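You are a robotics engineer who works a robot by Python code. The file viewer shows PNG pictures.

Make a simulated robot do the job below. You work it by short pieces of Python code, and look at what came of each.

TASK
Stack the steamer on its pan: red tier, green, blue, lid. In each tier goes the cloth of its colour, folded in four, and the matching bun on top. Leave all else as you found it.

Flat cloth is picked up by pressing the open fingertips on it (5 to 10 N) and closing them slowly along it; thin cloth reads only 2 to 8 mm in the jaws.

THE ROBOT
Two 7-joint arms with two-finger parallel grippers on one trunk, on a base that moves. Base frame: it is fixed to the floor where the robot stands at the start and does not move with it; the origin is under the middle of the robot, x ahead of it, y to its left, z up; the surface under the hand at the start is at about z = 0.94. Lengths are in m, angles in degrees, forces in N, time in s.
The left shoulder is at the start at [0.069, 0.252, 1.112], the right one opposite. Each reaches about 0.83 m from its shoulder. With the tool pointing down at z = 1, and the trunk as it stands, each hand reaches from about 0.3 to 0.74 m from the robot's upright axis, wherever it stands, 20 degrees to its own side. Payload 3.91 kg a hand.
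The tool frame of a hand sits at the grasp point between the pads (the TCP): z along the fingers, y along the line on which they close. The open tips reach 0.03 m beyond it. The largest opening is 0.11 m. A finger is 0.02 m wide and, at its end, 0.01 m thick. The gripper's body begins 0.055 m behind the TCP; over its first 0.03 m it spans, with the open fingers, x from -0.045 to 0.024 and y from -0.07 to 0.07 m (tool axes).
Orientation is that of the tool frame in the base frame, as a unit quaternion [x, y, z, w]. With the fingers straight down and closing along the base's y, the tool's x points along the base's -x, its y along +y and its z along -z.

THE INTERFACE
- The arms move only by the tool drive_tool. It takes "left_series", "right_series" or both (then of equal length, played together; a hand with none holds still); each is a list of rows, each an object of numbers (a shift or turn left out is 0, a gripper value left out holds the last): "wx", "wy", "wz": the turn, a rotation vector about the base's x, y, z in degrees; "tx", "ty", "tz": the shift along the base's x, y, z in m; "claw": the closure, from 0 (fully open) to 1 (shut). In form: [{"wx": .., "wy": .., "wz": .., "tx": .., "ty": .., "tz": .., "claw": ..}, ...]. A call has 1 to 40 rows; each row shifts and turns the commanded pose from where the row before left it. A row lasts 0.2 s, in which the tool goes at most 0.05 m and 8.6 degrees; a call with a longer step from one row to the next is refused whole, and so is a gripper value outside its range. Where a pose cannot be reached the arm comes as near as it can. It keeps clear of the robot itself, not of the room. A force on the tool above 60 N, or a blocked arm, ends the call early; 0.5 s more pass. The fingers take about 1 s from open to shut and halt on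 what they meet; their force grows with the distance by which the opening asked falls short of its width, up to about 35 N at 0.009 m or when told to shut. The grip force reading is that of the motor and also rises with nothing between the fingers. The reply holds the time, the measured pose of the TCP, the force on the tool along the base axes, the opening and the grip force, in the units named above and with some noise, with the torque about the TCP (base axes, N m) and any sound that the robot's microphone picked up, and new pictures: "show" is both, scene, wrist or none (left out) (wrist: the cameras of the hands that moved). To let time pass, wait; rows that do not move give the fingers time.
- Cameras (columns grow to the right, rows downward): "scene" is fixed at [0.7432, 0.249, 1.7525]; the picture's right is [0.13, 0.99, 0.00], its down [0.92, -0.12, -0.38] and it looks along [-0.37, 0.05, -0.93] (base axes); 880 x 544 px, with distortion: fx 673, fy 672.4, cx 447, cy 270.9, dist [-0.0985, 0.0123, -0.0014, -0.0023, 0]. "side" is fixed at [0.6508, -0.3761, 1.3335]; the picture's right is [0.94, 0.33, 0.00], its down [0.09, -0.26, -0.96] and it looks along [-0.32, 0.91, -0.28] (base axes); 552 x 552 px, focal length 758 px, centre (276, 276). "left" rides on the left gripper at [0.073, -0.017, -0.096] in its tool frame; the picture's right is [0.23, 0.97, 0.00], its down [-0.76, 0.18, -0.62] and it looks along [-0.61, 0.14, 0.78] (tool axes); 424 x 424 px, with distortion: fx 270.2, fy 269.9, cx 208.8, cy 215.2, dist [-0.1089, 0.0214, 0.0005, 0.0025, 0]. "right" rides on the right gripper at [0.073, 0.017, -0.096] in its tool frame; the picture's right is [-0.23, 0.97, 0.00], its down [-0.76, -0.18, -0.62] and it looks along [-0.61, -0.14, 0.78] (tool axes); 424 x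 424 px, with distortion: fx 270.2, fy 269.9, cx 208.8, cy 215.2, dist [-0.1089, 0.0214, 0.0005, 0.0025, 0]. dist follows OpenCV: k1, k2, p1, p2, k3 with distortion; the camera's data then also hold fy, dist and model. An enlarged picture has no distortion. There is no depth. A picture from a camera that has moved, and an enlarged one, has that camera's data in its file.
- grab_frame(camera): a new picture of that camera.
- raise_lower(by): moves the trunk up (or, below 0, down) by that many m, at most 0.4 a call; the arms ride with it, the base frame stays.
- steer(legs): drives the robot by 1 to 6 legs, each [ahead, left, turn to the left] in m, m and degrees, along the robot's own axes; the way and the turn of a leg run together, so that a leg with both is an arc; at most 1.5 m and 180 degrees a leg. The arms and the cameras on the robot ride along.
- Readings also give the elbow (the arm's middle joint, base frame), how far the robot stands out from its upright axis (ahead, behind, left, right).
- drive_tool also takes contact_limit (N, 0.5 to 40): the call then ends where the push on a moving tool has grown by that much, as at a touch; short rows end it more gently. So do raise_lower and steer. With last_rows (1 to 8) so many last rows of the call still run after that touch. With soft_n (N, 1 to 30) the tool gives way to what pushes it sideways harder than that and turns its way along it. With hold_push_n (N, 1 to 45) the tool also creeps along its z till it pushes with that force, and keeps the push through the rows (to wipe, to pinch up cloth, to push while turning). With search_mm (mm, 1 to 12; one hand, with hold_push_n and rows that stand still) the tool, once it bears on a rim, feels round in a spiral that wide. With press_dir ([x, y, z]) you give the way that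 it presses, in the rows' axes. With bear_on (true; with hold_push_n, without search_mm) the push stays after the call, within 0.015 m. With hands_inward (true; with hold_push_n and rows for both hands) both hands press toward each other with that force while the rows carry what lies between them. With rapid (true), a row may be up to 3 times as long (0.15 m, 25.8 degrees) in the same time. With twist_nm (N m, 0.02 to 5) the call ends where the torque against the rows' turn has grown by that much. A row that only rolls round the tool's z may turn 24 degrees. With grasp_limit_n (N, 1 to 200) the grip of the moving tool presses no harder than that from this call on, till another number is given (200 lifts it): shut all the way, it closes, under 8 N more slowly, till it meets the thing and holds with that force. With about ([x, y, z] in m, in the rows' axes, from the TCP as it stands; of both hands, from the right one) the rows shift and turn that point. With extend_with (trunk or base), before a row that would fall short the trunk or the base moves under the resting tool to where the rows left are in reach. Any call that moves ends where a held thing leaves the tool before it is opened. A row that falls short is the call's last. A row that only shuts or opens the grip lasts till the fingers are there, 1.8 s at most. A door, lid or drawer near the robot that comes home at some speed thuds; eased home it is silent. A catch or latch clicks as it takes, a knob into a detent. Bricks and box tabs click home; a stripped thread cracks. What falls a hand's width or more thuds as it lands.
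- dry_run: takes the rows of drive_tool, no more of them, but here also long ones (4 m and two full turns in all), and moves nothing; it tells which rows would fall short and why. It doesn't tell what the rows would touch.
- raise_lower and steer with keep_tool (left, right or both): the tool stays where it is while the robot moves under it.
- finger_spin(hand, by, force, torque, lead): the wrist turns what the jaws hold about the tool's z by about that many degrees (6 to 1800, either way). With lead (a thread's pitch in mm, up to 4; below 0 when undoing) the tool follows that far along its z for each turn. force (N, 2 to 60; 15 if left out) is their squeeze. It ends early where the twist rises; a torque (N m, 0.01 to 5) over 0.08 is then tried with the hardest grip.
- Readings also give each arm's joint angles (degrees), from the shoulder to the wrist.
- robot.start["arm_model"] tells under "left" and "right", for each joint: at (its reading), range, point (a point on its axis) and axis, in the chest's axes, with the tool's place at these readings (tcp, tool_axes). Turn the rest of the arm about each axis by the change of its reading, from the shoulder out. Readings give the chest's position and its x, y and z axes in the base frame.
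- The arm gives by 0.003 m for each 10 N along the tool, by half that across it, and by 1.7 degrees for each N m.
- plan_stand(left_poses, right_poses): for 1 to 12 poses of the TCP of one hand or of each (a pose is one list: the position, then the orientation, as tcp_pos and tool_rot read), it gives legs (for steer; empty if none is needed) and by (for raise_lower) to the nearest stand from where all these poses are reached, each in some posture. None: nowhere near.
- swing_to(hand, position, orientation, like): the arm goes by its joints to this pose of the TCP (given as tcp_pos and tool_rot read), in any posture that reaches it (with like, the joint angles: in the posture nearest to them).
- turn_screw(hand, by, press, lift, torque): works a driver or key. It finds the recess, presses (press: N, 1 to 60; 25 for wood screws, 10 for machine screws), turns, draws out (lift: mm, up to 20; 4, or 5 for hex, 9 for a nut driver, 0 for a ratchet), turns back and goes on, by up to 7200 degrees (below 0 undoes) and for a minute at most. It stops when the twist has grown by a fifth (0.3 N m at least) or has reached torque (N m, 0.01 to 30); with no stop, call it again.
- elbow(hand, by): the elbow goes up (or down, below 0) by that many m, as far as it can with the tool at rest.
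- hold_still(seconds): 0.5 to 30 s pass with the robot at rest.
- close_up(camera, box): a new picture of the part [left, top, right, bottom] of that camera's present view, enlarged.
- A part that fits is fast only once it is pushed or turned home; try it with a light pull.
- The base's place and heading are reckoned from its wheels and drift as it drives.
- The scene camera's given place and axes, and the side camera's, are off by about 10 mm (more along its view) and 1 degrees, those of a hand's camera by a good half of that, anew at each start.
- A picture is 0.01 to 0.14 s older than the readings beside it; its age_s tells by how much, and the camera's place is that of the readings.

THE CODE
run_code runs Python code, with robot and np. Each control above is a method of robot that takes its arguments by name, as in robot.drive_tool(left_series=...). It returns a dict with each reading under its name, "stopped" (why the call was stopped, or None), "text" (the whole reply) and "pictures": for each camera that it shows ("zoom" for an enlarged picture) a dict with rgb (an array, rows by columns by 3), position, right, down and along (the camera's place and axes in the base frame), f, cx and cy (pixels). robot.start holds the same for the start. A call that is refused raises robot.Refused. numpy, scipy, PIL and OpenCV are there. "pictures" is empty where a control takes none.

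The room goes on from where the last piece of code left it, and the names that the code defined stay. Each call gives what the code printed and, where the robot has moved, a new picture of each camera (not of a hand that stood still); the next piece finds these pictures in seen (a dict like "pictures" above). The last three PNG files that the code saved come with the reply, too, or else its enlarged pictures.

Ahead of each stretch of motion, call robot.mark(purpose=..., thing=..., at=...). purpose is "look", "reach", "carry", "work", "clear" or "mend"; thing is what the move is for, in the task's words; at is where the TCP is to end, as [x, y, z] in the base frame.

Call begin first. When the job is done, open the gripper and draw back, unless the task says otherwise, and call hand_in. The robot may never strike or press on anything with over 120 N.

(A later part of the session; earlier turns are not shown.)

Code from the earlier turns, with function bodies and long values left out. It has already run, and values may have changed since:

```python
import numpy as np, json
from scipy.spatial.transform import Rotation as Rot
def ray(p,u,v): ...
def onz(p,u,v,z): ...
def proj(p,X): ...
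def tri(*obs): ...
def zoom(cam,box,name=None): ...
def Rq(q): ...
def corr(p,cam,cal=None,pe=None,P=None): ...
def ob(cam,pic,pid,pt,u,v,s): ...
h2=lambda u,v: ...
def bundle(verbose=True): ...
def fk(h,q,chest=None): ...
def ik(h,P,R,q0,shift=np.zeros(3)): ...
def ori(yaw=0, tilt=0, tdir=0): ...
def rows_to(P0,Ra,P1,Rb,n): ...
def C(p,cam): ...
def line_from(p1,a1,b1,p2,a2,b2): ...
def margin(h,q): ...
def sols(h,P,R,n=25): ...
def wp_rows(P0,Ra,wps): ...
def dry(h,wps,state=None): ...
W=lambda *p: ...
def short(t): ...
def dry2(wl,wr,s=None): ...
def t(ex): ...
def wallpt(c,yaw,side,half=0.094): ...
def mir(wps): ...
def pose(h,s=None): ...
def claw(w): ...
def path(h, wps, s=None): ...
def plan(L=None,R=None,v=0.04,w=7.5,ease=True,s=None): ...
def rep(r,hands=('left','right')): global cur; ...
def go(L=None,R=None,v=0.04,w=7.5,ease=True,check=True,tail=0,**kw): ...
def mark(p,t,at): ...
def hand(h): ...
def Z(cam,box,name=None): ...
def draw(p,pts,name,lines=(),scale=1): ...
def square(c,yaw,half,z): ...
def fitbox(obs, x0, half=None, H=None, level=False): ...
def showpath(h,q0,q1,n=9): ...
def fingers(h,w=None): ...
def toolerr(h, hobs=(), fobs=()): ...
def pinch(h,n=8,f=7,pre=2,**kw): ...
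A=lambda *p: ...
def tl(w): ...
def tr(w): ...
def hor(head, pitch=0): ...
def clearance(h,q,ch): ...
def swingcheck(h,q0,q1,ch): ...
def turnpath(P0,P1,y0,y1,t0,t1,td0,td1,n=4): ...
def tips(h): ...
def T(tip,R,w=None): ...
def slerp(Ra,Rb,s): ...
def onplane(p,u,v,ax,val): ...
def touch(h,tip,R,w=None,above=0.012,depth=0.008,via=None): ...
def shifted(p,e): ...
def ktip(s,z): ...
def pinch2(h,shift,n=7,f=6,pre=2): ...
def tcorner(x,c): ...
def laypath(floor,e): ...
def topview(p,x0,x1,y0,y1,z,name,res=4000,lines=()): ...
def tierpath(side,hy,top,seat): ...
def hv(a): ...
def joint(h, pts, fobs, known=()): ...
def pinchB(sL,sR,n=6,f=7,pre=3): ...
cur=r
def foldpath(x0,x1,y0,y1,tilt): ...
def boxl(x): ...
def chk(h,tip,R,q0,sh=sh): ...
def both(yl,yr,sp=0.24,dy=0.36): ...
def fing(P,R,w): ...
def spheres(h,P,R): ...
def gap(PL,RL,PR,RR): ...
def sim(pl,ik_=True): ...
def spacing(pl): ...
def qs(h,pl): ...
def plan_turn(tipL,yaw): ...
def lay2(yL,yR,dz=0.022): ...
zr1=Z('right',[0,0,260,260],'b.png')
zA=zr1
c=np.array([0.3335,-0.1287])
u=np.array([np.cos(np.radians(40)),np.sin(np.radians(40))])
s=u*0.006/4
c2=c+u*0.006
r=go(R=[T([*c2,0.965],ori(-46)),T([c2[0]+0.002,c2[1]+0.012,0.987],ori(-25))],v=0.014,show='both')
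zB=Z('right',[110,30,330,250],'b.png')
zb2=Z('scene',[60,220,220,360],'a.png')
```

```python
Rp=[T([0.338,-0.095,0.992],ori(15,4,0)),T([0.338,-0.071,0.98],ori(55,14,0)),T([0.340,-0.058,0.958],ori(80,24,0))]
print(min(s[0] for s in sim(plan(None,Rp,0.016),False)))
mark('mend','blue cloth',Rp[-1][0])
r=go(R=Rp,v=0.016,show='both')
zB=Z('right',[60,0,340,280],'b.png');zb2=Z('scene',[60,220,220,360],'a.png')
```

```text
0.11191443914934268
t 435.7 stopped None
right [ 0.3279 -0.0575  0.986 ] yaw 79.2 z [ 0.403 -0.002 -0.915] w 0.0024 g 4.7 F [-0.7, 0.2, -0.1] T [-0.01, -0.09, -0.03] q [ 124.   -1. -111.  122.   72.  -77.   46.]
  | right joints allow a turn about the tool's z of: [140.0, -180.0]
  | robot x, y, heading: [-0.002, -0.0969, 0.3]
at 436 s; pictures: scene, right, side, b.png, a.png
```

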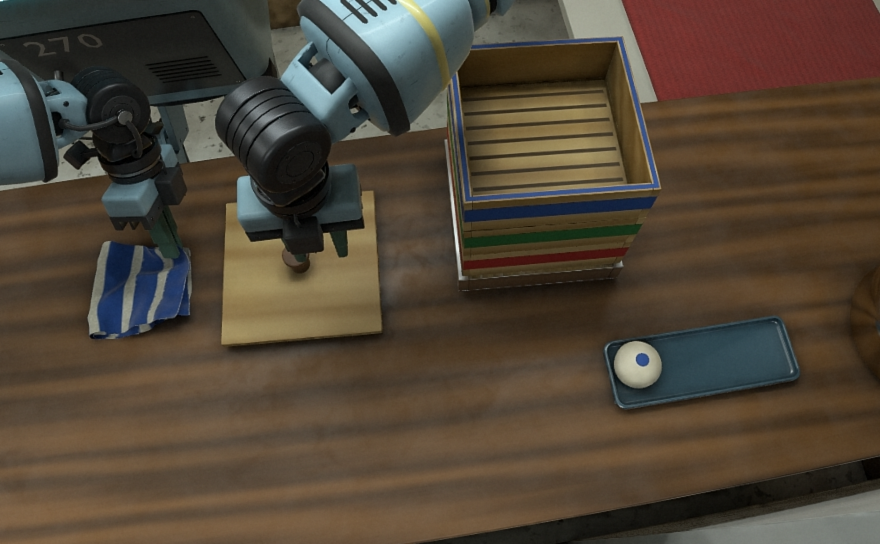

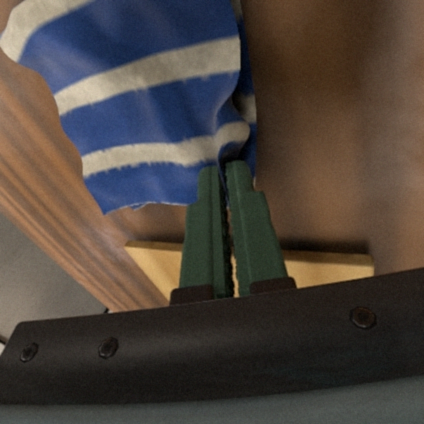

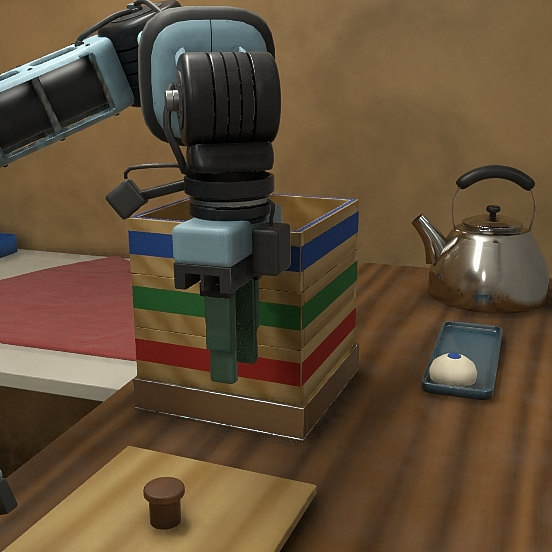

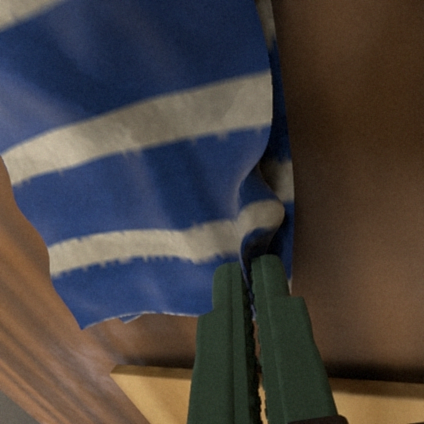

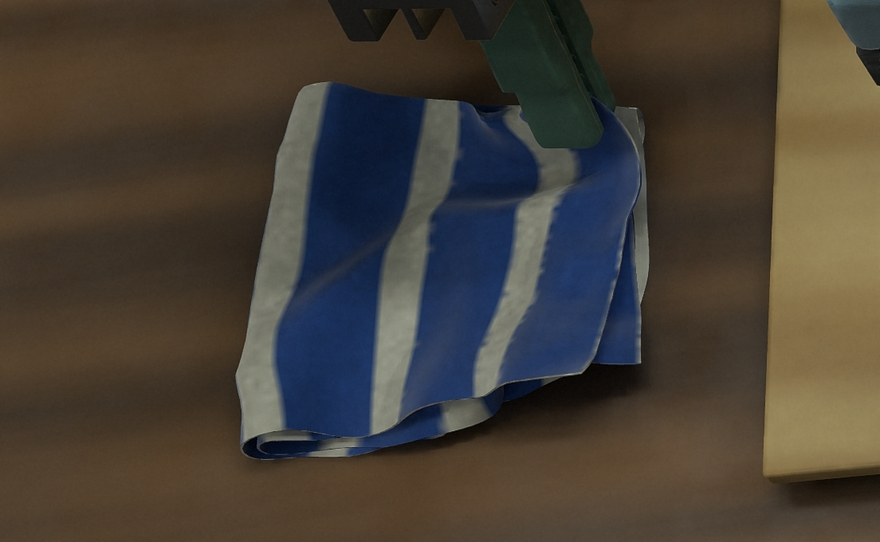

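```python
print([onz(zb2,*uv,0.955).round(4)[:2] for uv in [(303,88),(272,200),(250,320),(240,440)]])
mark('clear','blue cloth',[0.37,-0.36,1.10])
r=robot.drive_tool(right_series=[dict(claw=claw(0.022))]);rep(r,['right'])
go(R=[T([0.328,-0.058,0.985],ori(80,22,0)),T([0.33,-0.075,1.02],ori(72,14,0))],v=0.025)
mark('reach','blue cloth',[0.378,-0.145,1.02])
Rp=[T([0.35,-0.19,1.06],ori(45,5,0)),T([0.365,-0.30,1.068],ori(20),0.03),T([0.37,-0.36,1.07],ori(10),0.03)]
Lp=[T([0.41,0.07,1.07],ori(-2),0.034),T([0.39,-0.07,1.04],ori(-5),0.034),T([0.378,-0.145,0.99],ori(-7),0.034)]
S=sim(plan(Lp,Rp,0.04));print([round(float(s[0]),3) for s in S],[s[2]['left'].round(2) for s in S[::3]])
assert min(s[0] for s in S)>0.02
r=go(L=Lp,R=Rp,v=0.04,show='both')
hl=hand('left');zl=Z('left',[130,0,424,294],'b.png');zb2=Z('scene',[60,220,220,360],'a.png')
```

```text
[array([ 0.3104, -0.1533]), array([ 0.3516, -0.161 ]), array([ 0.3946, -0.1652]), array([ 0.4365, -0.1653])]
t 436.2 stopped None
right [ 0.3278 -0.0575  0.9859] yaw 79.4 z [ 0.404 -0.003 -0.915] w 0.0224 g 0.1 F [-0.9, 0.1, -0.1] T [0.01, -0.11, -0.01] q [ 124.   -1. -111.  122.   72.  -77.   46.]
  | right joints allow a turn about the tool's z of: [140.0, -180.0]
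  | robot x, y, heading: [-0.002, -0.0968, 0.3]
t 437.4 stopped None
right [ 0.3225 -0.0755  1.0488] yaw 71.4 z [ 0.242  0.004 -0.97 ] w 0.0224 g 0.1 F [-1.1, 0.6, -0.2] T [-0.06, -0.14, -0.03] q [ 126.    8. -101.  122.   88.  -79.   42.]
  | right joints allow a turn about the tool's z of: [130.0, -210.0]
  | robot x, y, heading: [-0.002, -0.0968, 0.3]
[0.126, 0.123, 0.122, 0.121, 0.119, 0.102, 0.081, 0.063, 0.054, 0.053, 0.053] [array([0.23, 0.39, 1.34]), array([0.27, 0.35, 1.35]), array([0.32, 0.26, 1.36]), array([0.35, 0.15, 1.33])]
t 440.2 stopped None
left [ 0.3785 -0.1453  1.0196] yaw -6.9 z [-0.002  0.002 -1.   ] w 0.034 g 0.0 F [-0.1, 0.3, 0.0] T [-0.05, -0.03, 0.0] q [ 129.    2. -112.  100.  -71.   66.  -97.]
right [ 0.3699 -0.3595  1.1   ] yaw 10.1 z [ 0.    -0.002 -1.   ] w 0.0302 g 0.0 F [-1.1, 0.6, -0.2] T [-0.07, -0.15, -0.02] q [ 133.   61. -104.  127.  104.  -89.   55.]
  | left joints allow a turn about the tool's z of: [70.0, -150.0]
  | right joints allow a turn about the tool's z of: [120.0, -230.0]
  | robot x, y, heading: [-0.002, -0.0968, 0.3]
at 440 s; pictures: scene, right, left, side, b.png, a.png
```

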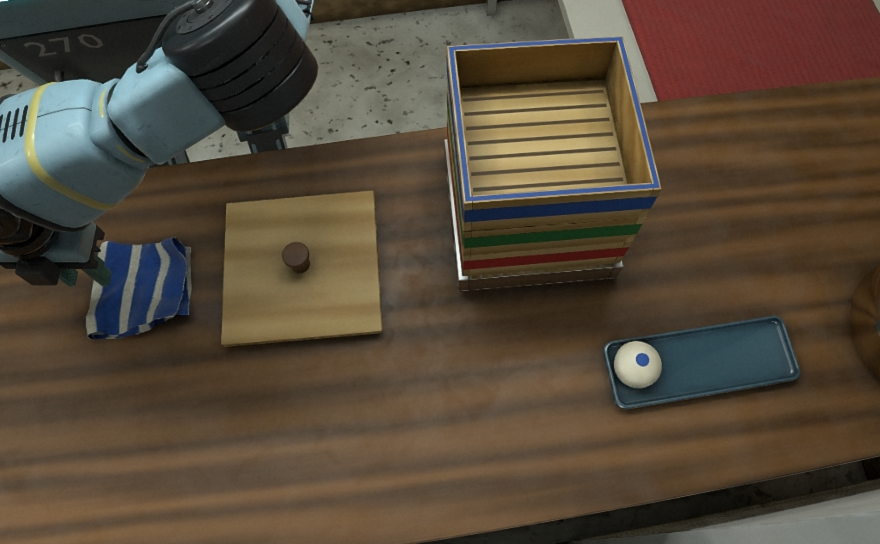

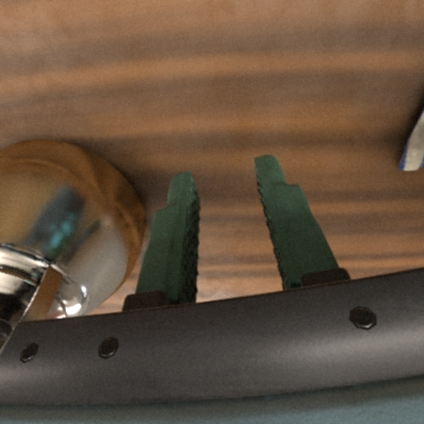

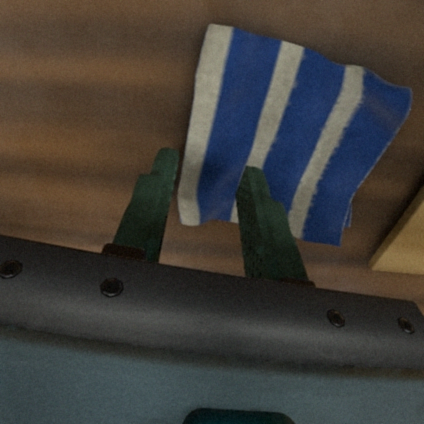

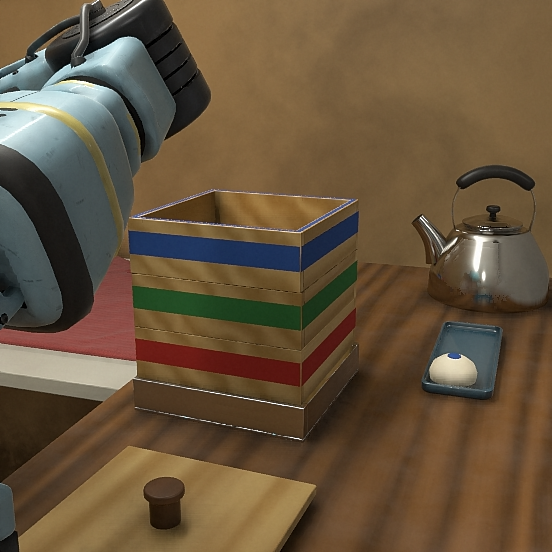

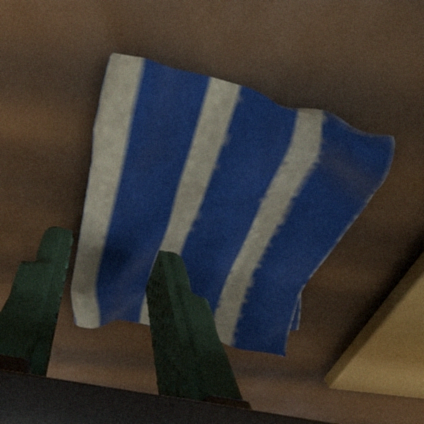

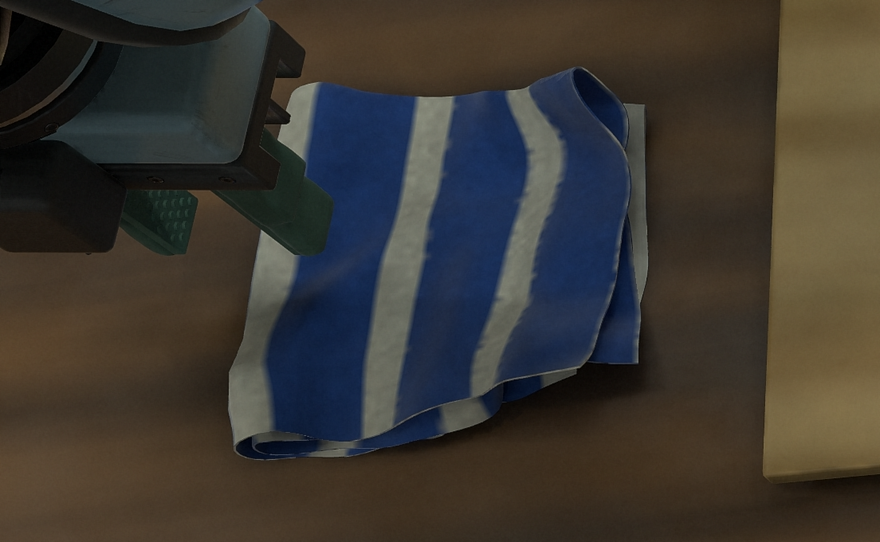

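```python
for uv in [(110,55),(93,130),(84,200),(73,270),(76,325)]: print(onz(zl,*uv,0.953).round(4))
print([np.round(f[:4],4) for f in fingers('left')])
```

```text
[ 0.3133 -0.1531  0.953 ]
[ 0.339  -0.1573  0.953 ]
[ 0.3689 -0.1589  0.953 ]
[ 0.4078 -0.1622  0.953 ]
[ 0.4465 -0.1584  0.953 ]
[array([[ 0.3904, -0.1296,  0.9896],
       [ 0.3706, -0.1272,  0.9897],
       [ 0.3718, -0.1172,  0.9897],
       [ 0.3916, -0.1196,  0.9896]]), array([[ 0.3863, -0.1633,  0.9895],
       [ 0.3665, -0.1609,  0.9896],
       [ 0.3653, -0.1708,  0.9896],
       [ 0.3851, -0.1732,  0.9895]])]
at 440 s; pictures: none, as the robot has not moved
```

```python
mark('reach','blue cloth',[0.378,-0.150,0.977])
go(L=[T([0.378,-0.150,0.962],ori(-6))],v=0.02)
r=robot.drive_tool(left_series=[dict(tz=-0.004) for _ in range(6)],contact_limit=3,grasp_limit_n=200);rep(r,['left']);print(tips('left'))
mark('work','blue cloth',[0.379,-0.136,0.977])
pinch2('left',[0.0014,0.014,0]);print(tips('left'))
mark('carry','blue cloth',[0.37,-0.09,1.15])
r=go(L=[T([0.379,-0.133,0.98],ori(-6)),T([0.376,-0.11,1.05],ori(-4)),T([0.37,-0.09,1.12],ori(-2.6))],v=0.03,show='both')
z1=Z('scene',[20,160,220,320],'a.png');z2=Z('left',[120,0,320,200],'b.png')
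```

```text
t 441.1 stopped None
left [ 0.3775 -0.1499  0.9927] yaw -6.3 z [-0.002  0.004 -1.   ] w 0.034 g 0.1 F [-0.1, 0.2, -0.1] T [-0.02, -0.02, 0.01] q [ 127.    0. -114.   99.  -73.   64.  -96.]
  | left joints allow a turn about the tool's z of: [80.0, -140.0]
  | robot x, y, heading: [-0.002, -0.0969, 0.3]
t 442.8 stopped stopped in row 6 (left hand): the force on the tool changed by as much as was asked; the commanded pose now lies on the row's line, as far along as the tool got
left [ 0.3779 -0.1498  0.9764] yaw -6.3 z [ 0.     0.004 -1.   ] w 0.034 g 0.1 F [-0.1, 0.0, 0.8] T [0.0, -0.01, 0.01] q [ 126.   -1. -116.   99.  -74.   62.  -95.]
  | left joints allow a turn about the tool's z of: [80.0, -140.0]
  | robot x, y, heading: [-0.002, -0.0968, 0.3]
  | stopped in row 6 (left hand): the force on the tool changed by as much as was asked; the commanded pose now lies on the row's line, as far along as the tool got
[ 0.3779 -0.1497  0.9464]
t 445.1 stopped None
left [ 0.3782 -0.1368  0.9761] yaw -6.2 z [ 0.004 -0.008 -1.   ] w 0.0027 g 35.4 F [-0.2, -1.4, 5.2] T [-0.03, -0.02, 0.01] q [ 126.    2. -117.  102.  -75.   61.  -95.]
  | left joints allow a turn about the tool's z of: [80.0, -160.0]
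  | robot x, y, heading: [-0.002, -0.0968, 0.3]
[ 0.3783 -0.137   0.9461]
t 447.1 stopped None
left [ 0.371  -0.0889  1.1478] yaw -2.8 z [-0.004  0.008 -1.   ] w 0.0027 g 34.6 F [0.2, 0.2, -0.6] T [-0.04, 0.02, -0.01] q [ 142.   14. -105.  106.  -59.   78.  -99.]
  | left joints allow a turn about the tool's z of: [80.0, -300.0]
  | robot x, y, heading: [-0.002, -0.0968, 0.3]
at 448 s; pictures: scene, left, side, a.png, b.png
```

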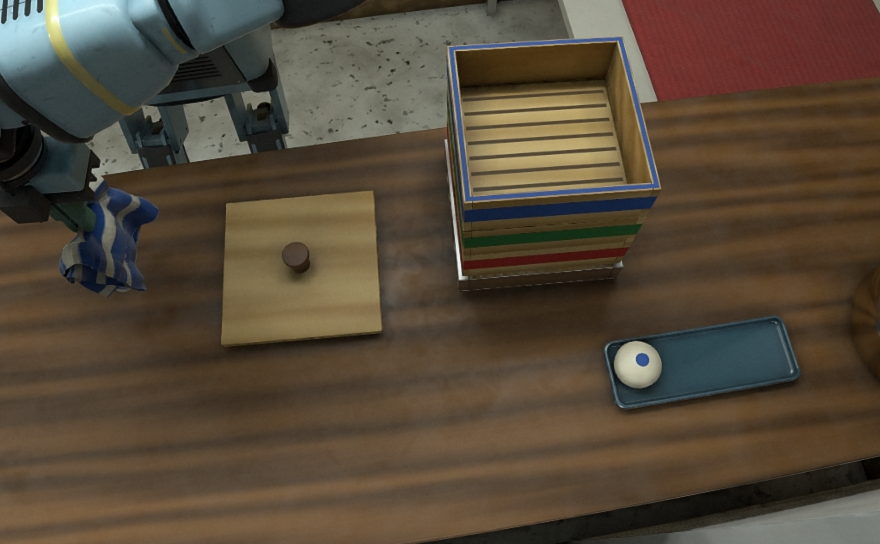

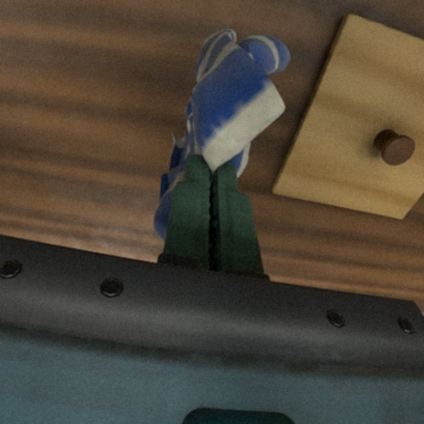

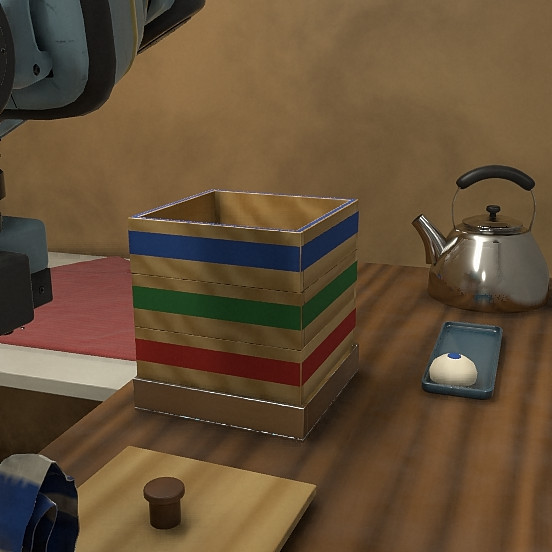

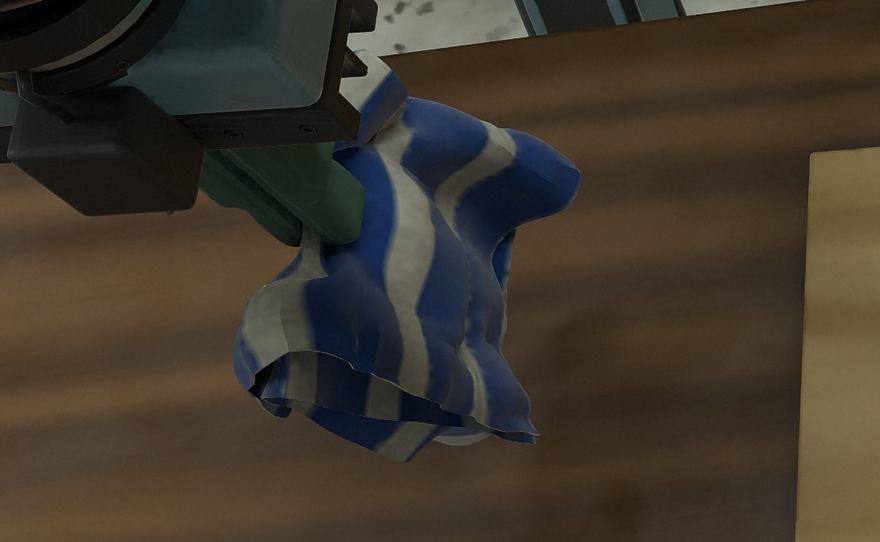

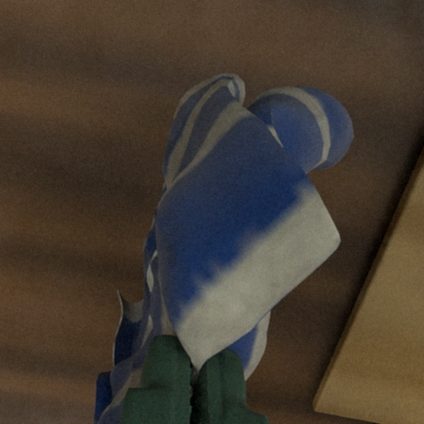

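```python
Lp=[T([0.36,-0.03,1.23],ori(-2.6)),T([0.342,0.075,1.305],ori(-2.6))]
print(robot.dry_run(**plan(Lp,None,0.035))['text'][:200])
mark('carry','blue cloth',[0.342,0.42,1.335])
r=go(L=Lp,v=0.035)
print(cur['left_elbow'])
z3=Z('side',[0,0,300,300],'c.png')
```

```text
every row is in reach
t 450.0 stopped None
left [0.3414 0.0754 1.3347] yaw -2.4 z [-0.004 -0.002 -1.   ] w 0.0027 g 35.5 F [0.0, -0.1, -0.3] T [0.0, -0.01, 0.0] q [ 157.   38.  -95.  103.  -45.  105. -114.]
  | left joints allow a turn about the tool's z of: [60.0, -290.0]
  | robot x, y, heading: [-0.002, -0.0969, 0.3]
[0.2168, 0.339, 1.423]
at 450 s; pictures: scene, left, side, c.png
```

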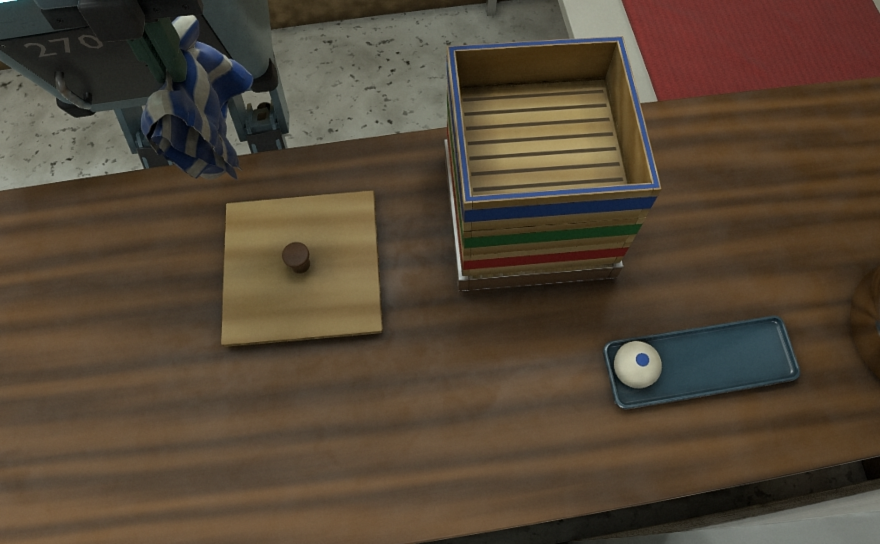

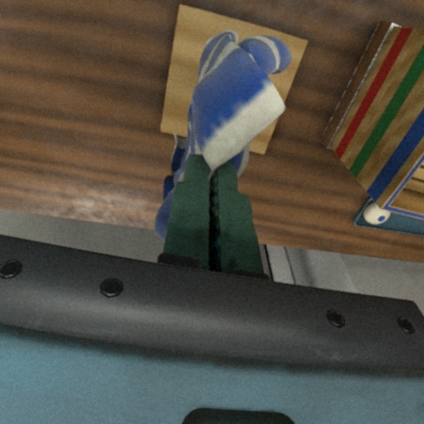

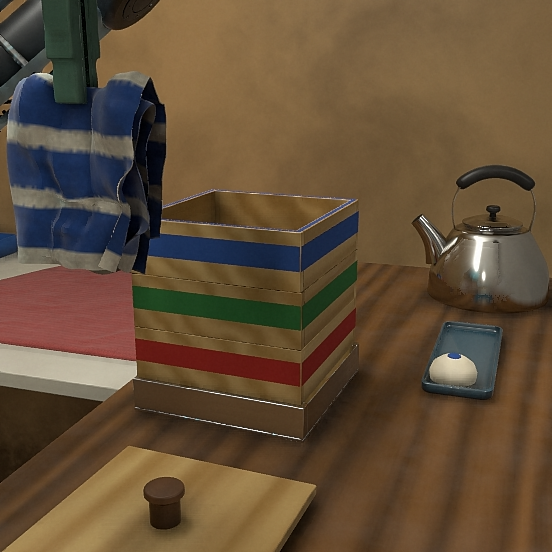

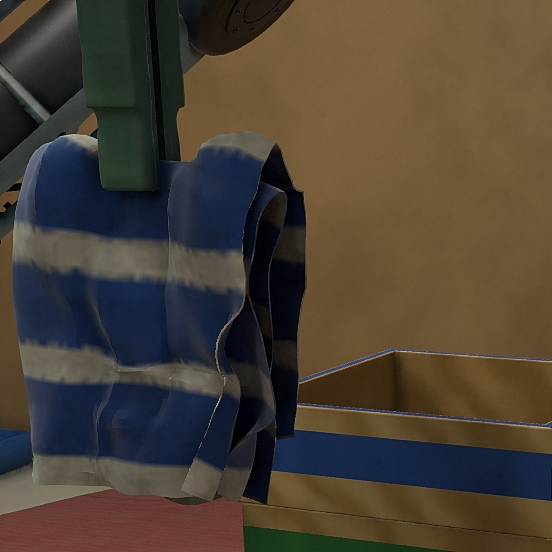

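```python
o,d=ray(z3,200,500);print(o+d*(0.07-o[1])/d[1])
r=robot.steer(legs=[[0,0.344,-0.3]]);rep(r)
print(tips('left'))
z3=Z('side',[170,0,350,240],'c.png');z1=Z('scene',[470,0,670,200],'a.png')
```

```text
[0.3633 0.07   1.182 ]
t 453.8 stopped None
left [0.3377 0.418  1.3344] yaw -2.5 z [-0.002 -0.004 -1.   ] w 0.0027 g 34.6 F [-0.1, 0.4, -0.2] T [-0.06, -0.01, 0.0] q [ 157.   38.  -95.  103.  -45.  105. -114.]
right [ 0.3649 -0.017   1.1003] yaw 10.0 z [ 0.    -0.004 -1.   ] w 0.0302 g 0.1 F [-0.7, 0.9, -0.2] T [-0.09, -0.09, -0.02] q [ 133.   61. -104.  127.  105.  -90.   55.]
  | robot x, y, heading: [-0.0037, 0.2463, 0.1]
[0.3376 0.4179 1.3044]
at 455 s; pictures: scene, right, left, side, c.png, a.png
```

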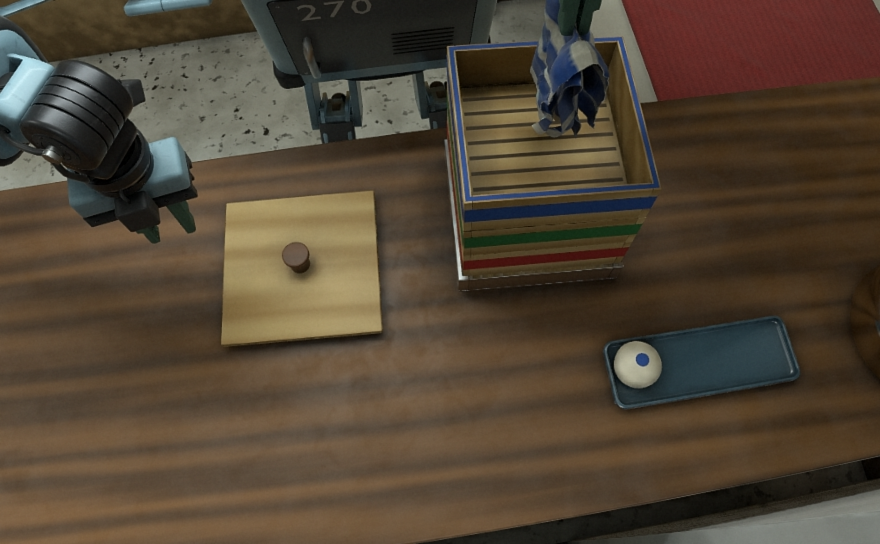

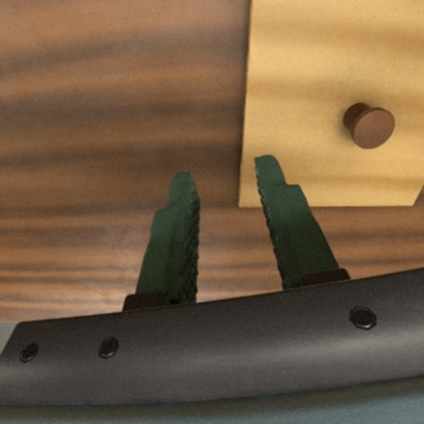

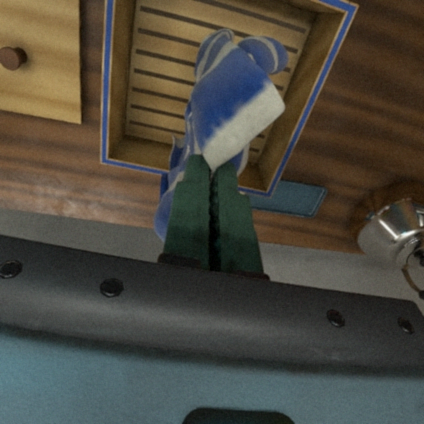

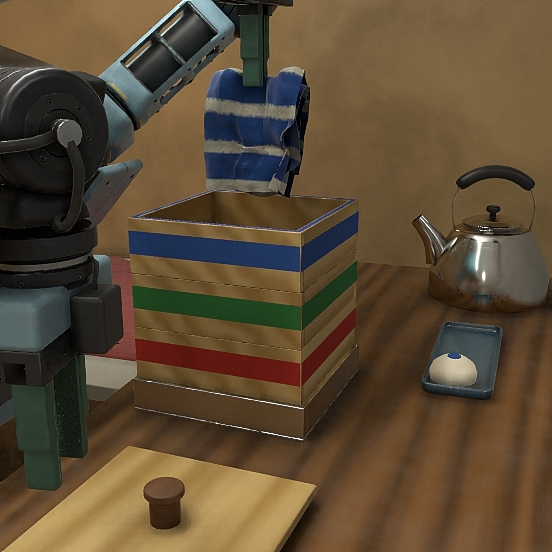

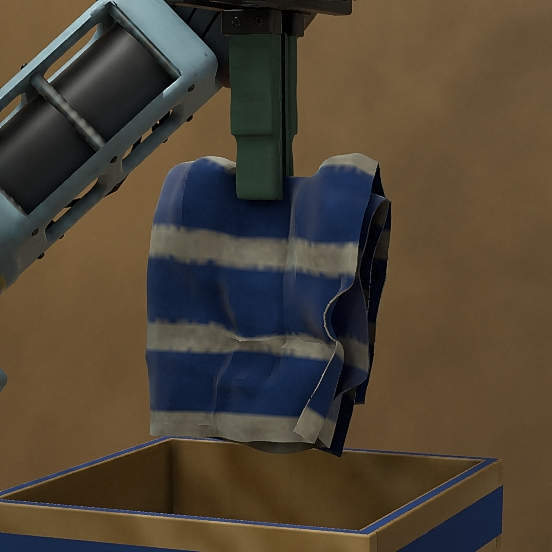

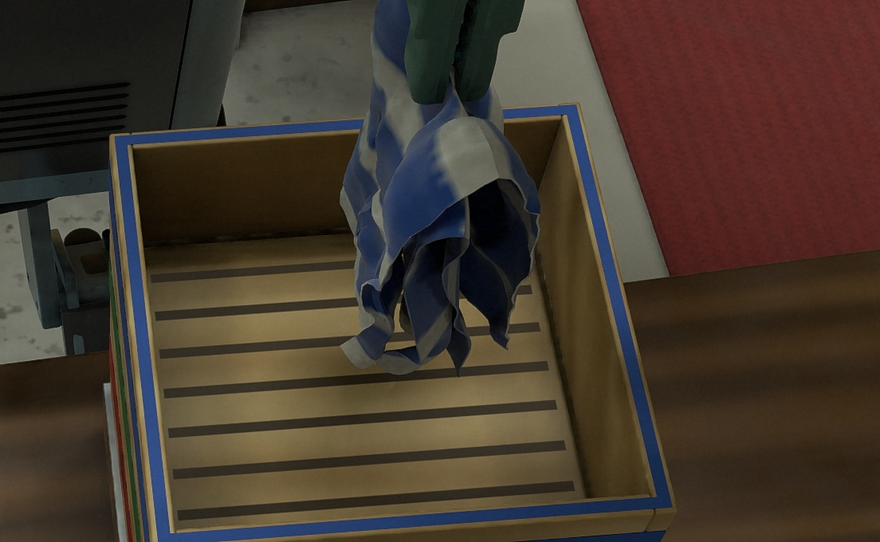

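```python
w=cur['left_gripper_width']/2
e=toolerr('left',fobs=[(z1,[-0.01,-w-0.005,0.03],428,103),(z1,[-0.01,w+0.005,0.03],474,100),(z3,[0.0,-w-0.009,0.03],259,200)])
hl=hand('left');print(onz(hl,100,163,1.167-e[2])+e,onz(hl,272,196,1.167-e[2])+e)
eL=e
Lp=laypath(1.106,eL-np.array([0.002,0,0]))
print([(p[0]+0.03*p[1][:,2]).round(3) for p in Lp]);print(robot.dry_run(**plan(Lp,None,0.02))['text'][:200])
print([s[2]['left'].round(2) for s in sim(plan(Lp,None,0.02))[::3]])
```

```text
e [ 0.0088 -0.0087 -0.0035] res mm [ 1.5  0.7 -0.8  0.8 -1.4 -1. ]
[0.4318 0.303  1.167 ] [0.4374 0.4998 1.167 ]
[array([0.329, 0.444, 1.264]), array([0.331, 0.483, 1.233]), array([0.33 , 0.461, 1.211]), array([0.328, 0.414, 1.175]), array([0.327, 0.373, 1.125])]
every row is in reach
[array([0.21, 0.69, 1.42]), array([0.21, 0.71, 1.41]), array([0.23, 0.68, 1.41]), array([0.25, 0.65, 1.41]), array([0.28, 0.64, 1.39])]
at 456 s; pictures: scene, side
```

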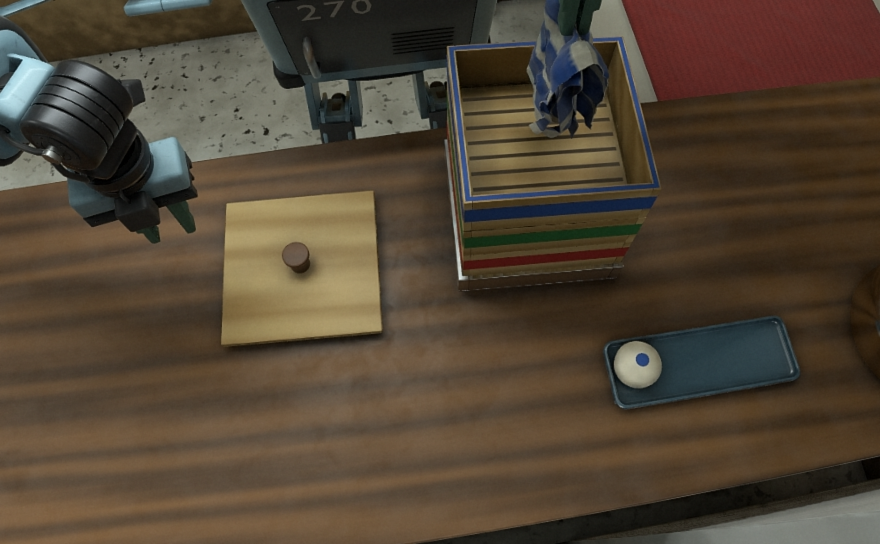

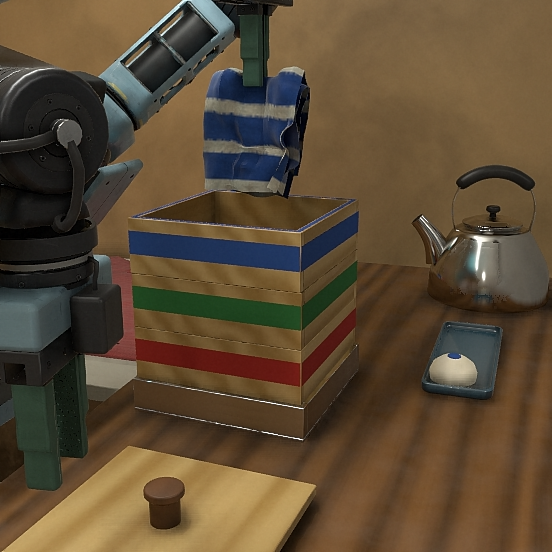

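```python
pts=[((0.338,0.433,0.158),5),((0.340,0.470,0.126),14),((0.339,0.450,0.104),20),((0.337,0.404,0.066),18),((0.336,0.363,0.016),10)]
Lp=[T(np.array([x,y,1.106+z])-eL,ori(-2.6,t_,87.4)) for (x,y,z),t_ in pts]
mark('carry','blue cloth',Lp[-1][0])
r=go(L=Lp,v=0.018,show='both')
z1=Z('scene',[440,20,680,220],'a.png');z2=Z('left',[120,0,424,304],'b.png')
```

```text
t 459.2 stopped None
left [0.3269 0.3646 1.1549] yaw -2.4 z [ 0.002  0.177 -0.984] w 0.0027 g 35.5 F [0.0, 0.4, 0.0] T [-0.06, 0.01, 0.0] q [ 144.   29. -104.  122.  -61.   88.  -96.]
  | left joints allow a turn about the tool's z of: [80.0, -280.0]
  | robot x, y, heading: [-0.0036, 0.2459, 0.1]
at 459 s; pictures: scene, left, side, a.png, b.png
```

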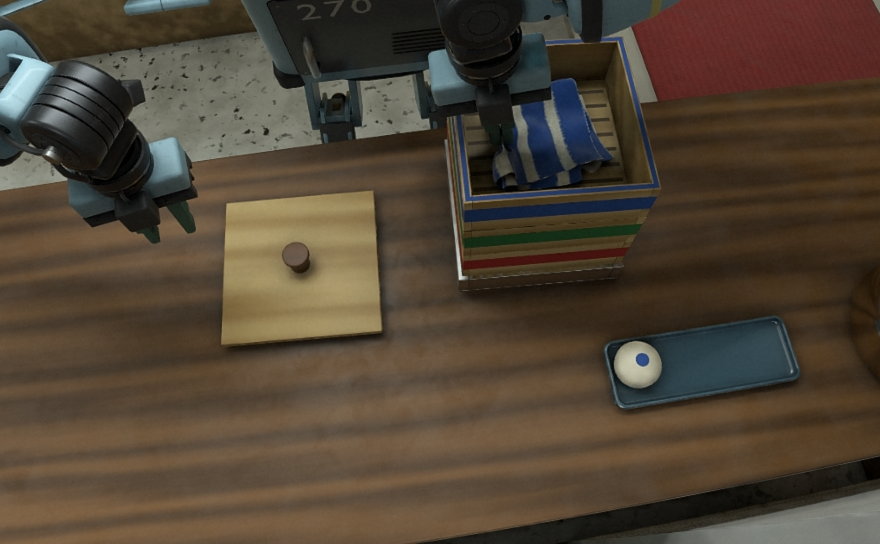

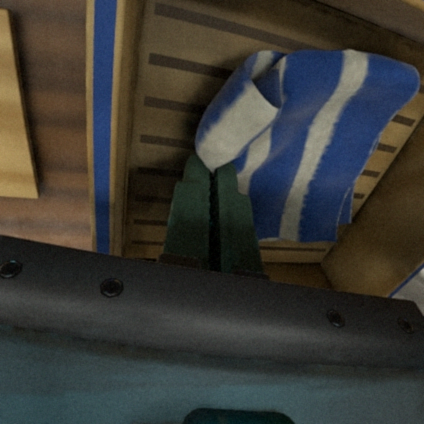

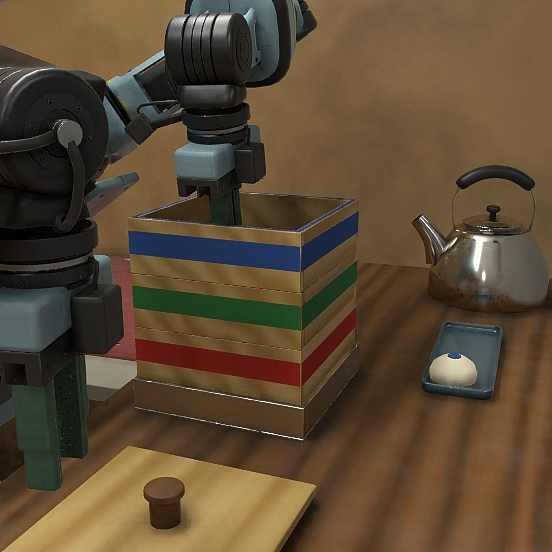

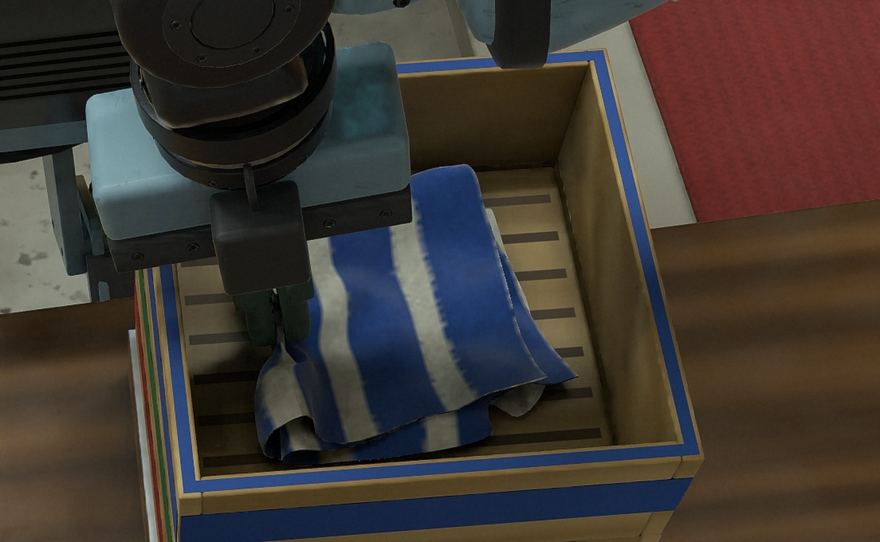

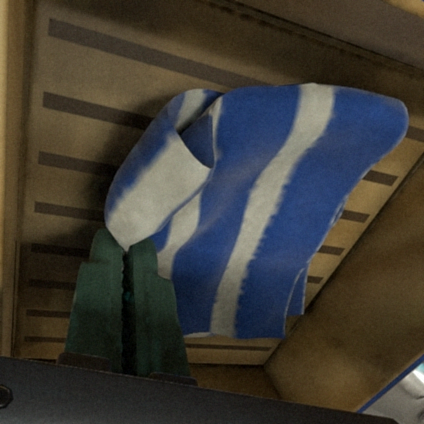

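```python
tp=tips('left')
mark('clear','blue cloth',tp+[0,-0.004,0.075])
r=robot.drive_tool(left_series=[dict(tz=-0.005,ty=-0.003),dict(claw=claw(0.022))]);rep(r,['left'])
r=go(L=[T(tp+[0,-0.006,0.02],ori(-2.6,9,87.4)),T(tp+[0.0,-0.004,0.05],ori(-2.6,5,87.4))],v=0.02,show='both')
z1=Z('scene',[440,20,680,220],'a.png');z2=Z('left',[120,0,424,304],'b.png')
```

```text
t 460.0 stopped None
left [0.3271 0.3621 1.1504] yaw -2.4 z [ 0.004  0.177 -0.984] w 0.0216 g 0.0 F [0.0, 0.2, -0.1] T [-0.03, -0.01, 0.01] q [ 144.   28. -104.  122.  -61.   88.  -96.]
  | left joints allow a turn about the tool's z of: [80.0, -280.0]
  | robot x, y, heading: [-0.0037, 0.2459, 0.1]
t 461.3 stopped None
left [0.3266 0.3624 1.2053] yaw -2.7 z [ 0.008  0.09  -0.996] w 0.0216 g 0.1 F [-0.3, 0.3, -0.2] T [-0.04, -0.05, 0.0] q [ 148.   32.  -99.  119.  -55.   90. -100.]
  | left joints allow a turn about the tool's z of: [80.0, -280.0]
  | robot x, y, heading: [-0.0036, 0.2459, 0.1]
at 461 s; pictures: scene, left, side, a.png, b.png
```

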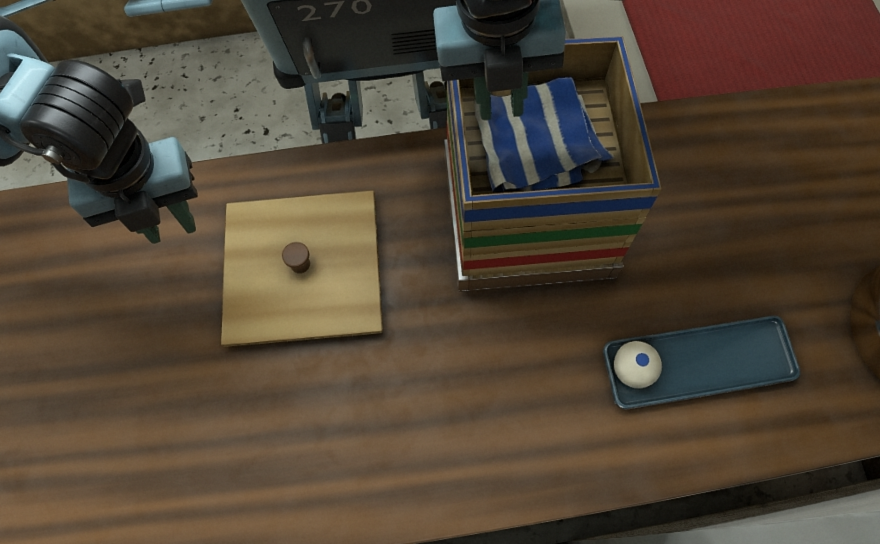

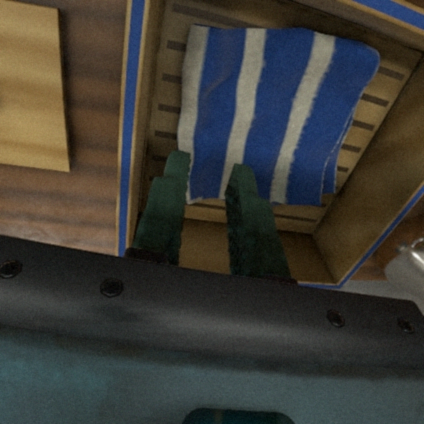

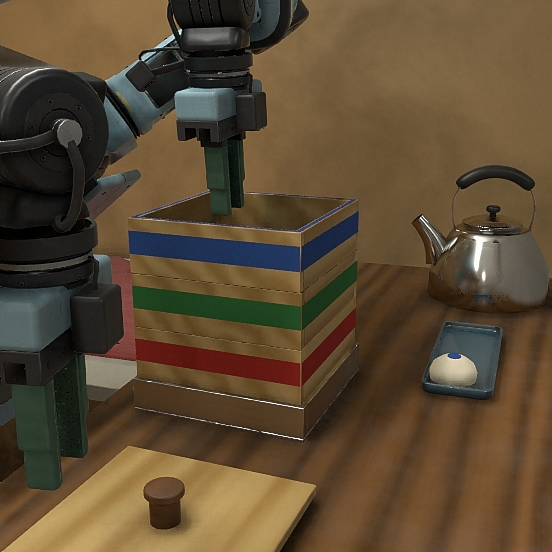

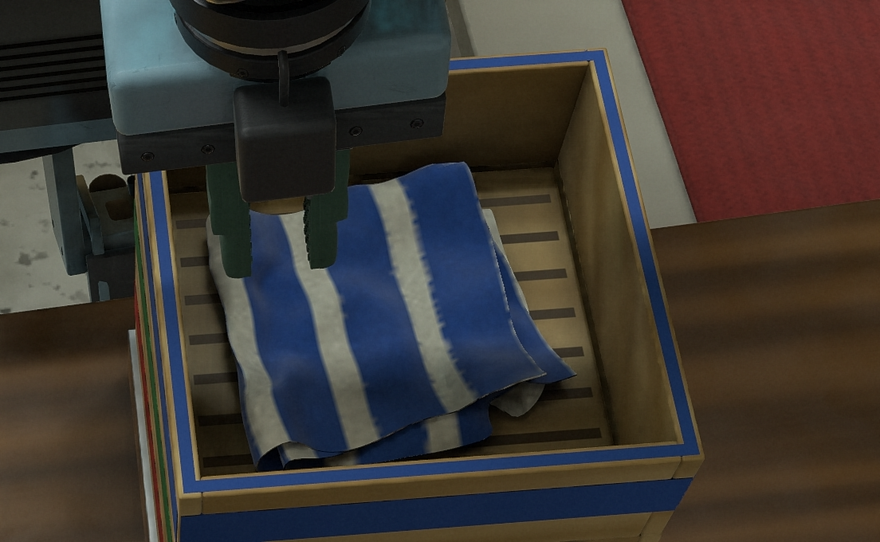

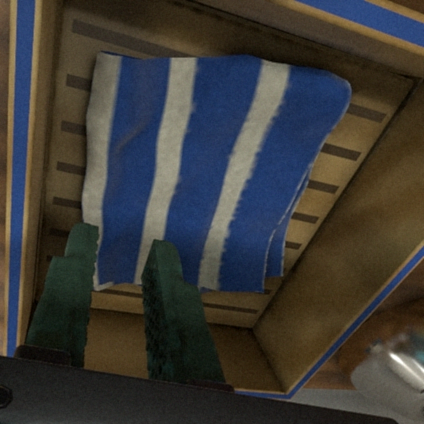

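```python
def boxdist(X):
    a=np.radians(-2.6);d=X[:2]-np.array([0.3397,0.4077]);l=np.array([d[0]*np.cos(a)+d[1]*np.sin(a),-d[0]*np.sin(a)+d[1]*np.cos(a)])
    v=np.r_[np.maximum(np.abs(l)-0.098,0),max(X[2]-TOPZ,0)];return np.linalg.norm(v)
TOPZ=1.168
def armclear(h,pl,e):
    P,R=pose(h);q=np.array(cur[h+'_joint angles'],float);o=[]
    for x in pl[h+'_series']:
        P=P+np.array([x.get(k,0) for k in('tx','ty','tz')]);R=Rot.from_rotvec(np.radians([x.get(k,0) for k in('wx','wy','wz')])).as_matrix()@R
        q,e1,e2=ik(h,P,R,q);pts=fk(h,q)[2]+e
        fa=min(boxdist(pts[3]+(pts[5]-pts[3])*s)-r_ for s,r_ in ((0,.075),(.2,.055),(.4,.06),(.55,.072),(.7,.078),(.8,.075),(1,.06)))
        S,rr=spheres(h,P+e,R);hd=min(boxdist(c)-r_ for c,r_ in zip(S[:13],rr[:13]));tp_=boxdist(P+e+0.03*R[:,2])
        o.append((round(fa,3),round(hd,3),round(tp_,3),round(pts[3][2],3)))
    return np.array(o)
b=np.array([0.566,0.5007])-eL[:2]+[-0.002,0.002];print(b)
for tilt in (0,10):
    Lp=[T([0.36,0.39,1.205],ori(5),0.06),T([0.47,0.46,1.195],ori(22,tilt*.4,220),0.06),T([0.548,0.505,1.11],ori(36,tilt*.8,220),0.06),T([*b,1.01],ori(40,tilt,220),0.06),T([*b,0.956],ori(40,tilt,220),0.06)]
    pl=plan(Lp,None,0.04);print(robot.dry_run(**pl)['text'][:60]);print(armclear('left',pl,eL).T)
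```

```text
[0.5552 0.5114]
every row is in reach
[[ 0.158  0.165  0.162  0.158  0.153  0.144  0.124  0.1    0.077  0.051
   0.025  0.005 -0.002]
 [ 0.089  0.106  0.104  0.101  0.097  0.092  0.082  0.075  0.068  0.053
   0.052  0.052  0.052]
 [ 0.02   0.034  0.032  0.029  0.041  0.063  0.091  0.111  0.117  0.121
   0.122  0.122  0.122]
 [ 1.396  1.388  1.38   1.373  1.367  1.36   1.346  1.33   1.316  1.3
   1.283  1.266  1.258]]
every row is in reach
[[0.158 0.165 0.162 0.157 0.152 0.143 0.125 0.104 0.084 0.061 0.041 0.026
  0.021]
 [0.089 0.105 0.104 0.1   0.096 0.093 0.088 0.085 0.082 0.074 0.071 0.071
  0.071]
 [0.02  0.034 0.032 0.029 0.041 0.063 0.09  0.111 0.117 0.121 0.122 0.122
  0.122]
 [1.396 1.388 1.378 1.37  1.363 1.354 1.339 1.322 1.306 1.288 1.27  1.252
  1.244]]
at 461 s; pictures: scene, side
```

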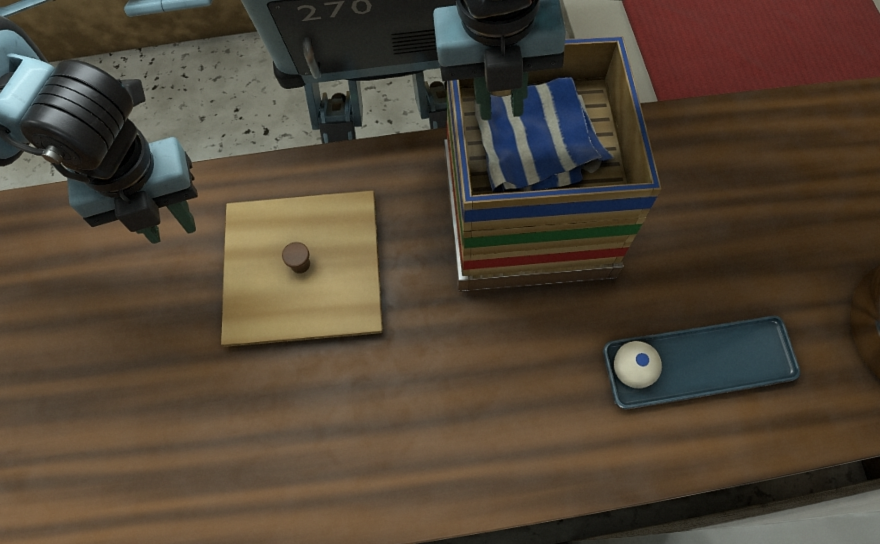

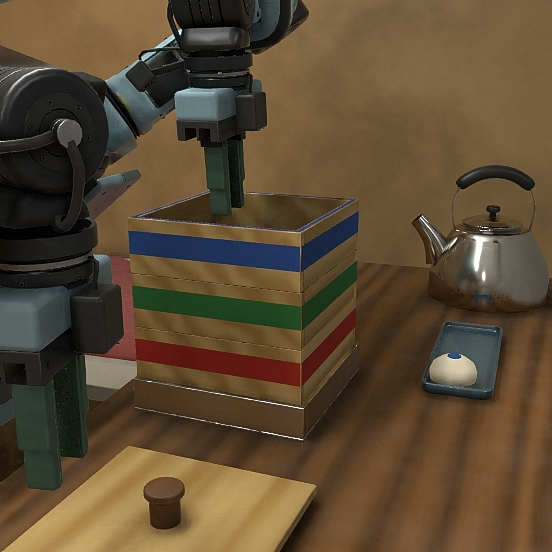

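```python
tilt=16
Lp=[T([0.36,0.39,1.205],ori(5),0.06),T([0.47,0.46,1.195],ori(22,tilt*.4,220),0.06),T([0.553,0.512,1.11],ori(36,tilt*.8,220),0.06),T([b[0]+0.004,b[1]+0.003,1.005],ori(40,tilt,220),0.06)]
print(armclear('left',plan(Lp+[T([*b,0.956],ori(40,tilt,220))],None,0.04),eL).min(0))
mark('reach','blue bun',Lp[-1][0])
r=go(L=Lp,v=0.04,show='both');print(cur['left_elbow'])
hl=hand('left');z2=Z('left',[100,20,340,260],'b.png');z3=Z('side',[390,260,540,410],'c.png')
```

```text
[0.031 0.083 0.02  1.233]
t 464.2 stopped None
left [0.5663 0.52   1.0337] yaw 40.1 z [-0.211 -0.18  -0.961] w 0.0597 g 0.0 F [0.1, 0.4, -0.1] T [-0.06, 0.01, 0.01] q [ 119.   34. -112.   63.  -60.   88. -116.]
  | left joints allow a turn about the tool's z of: [60.0, -300.0]
  | robot x, y, heading: [-0.0037, 0.2459, 0.1]
[0.319, 0.6598, 1.2569]
at 464 s; pictures: scene, left, side, b.png, c.png
```

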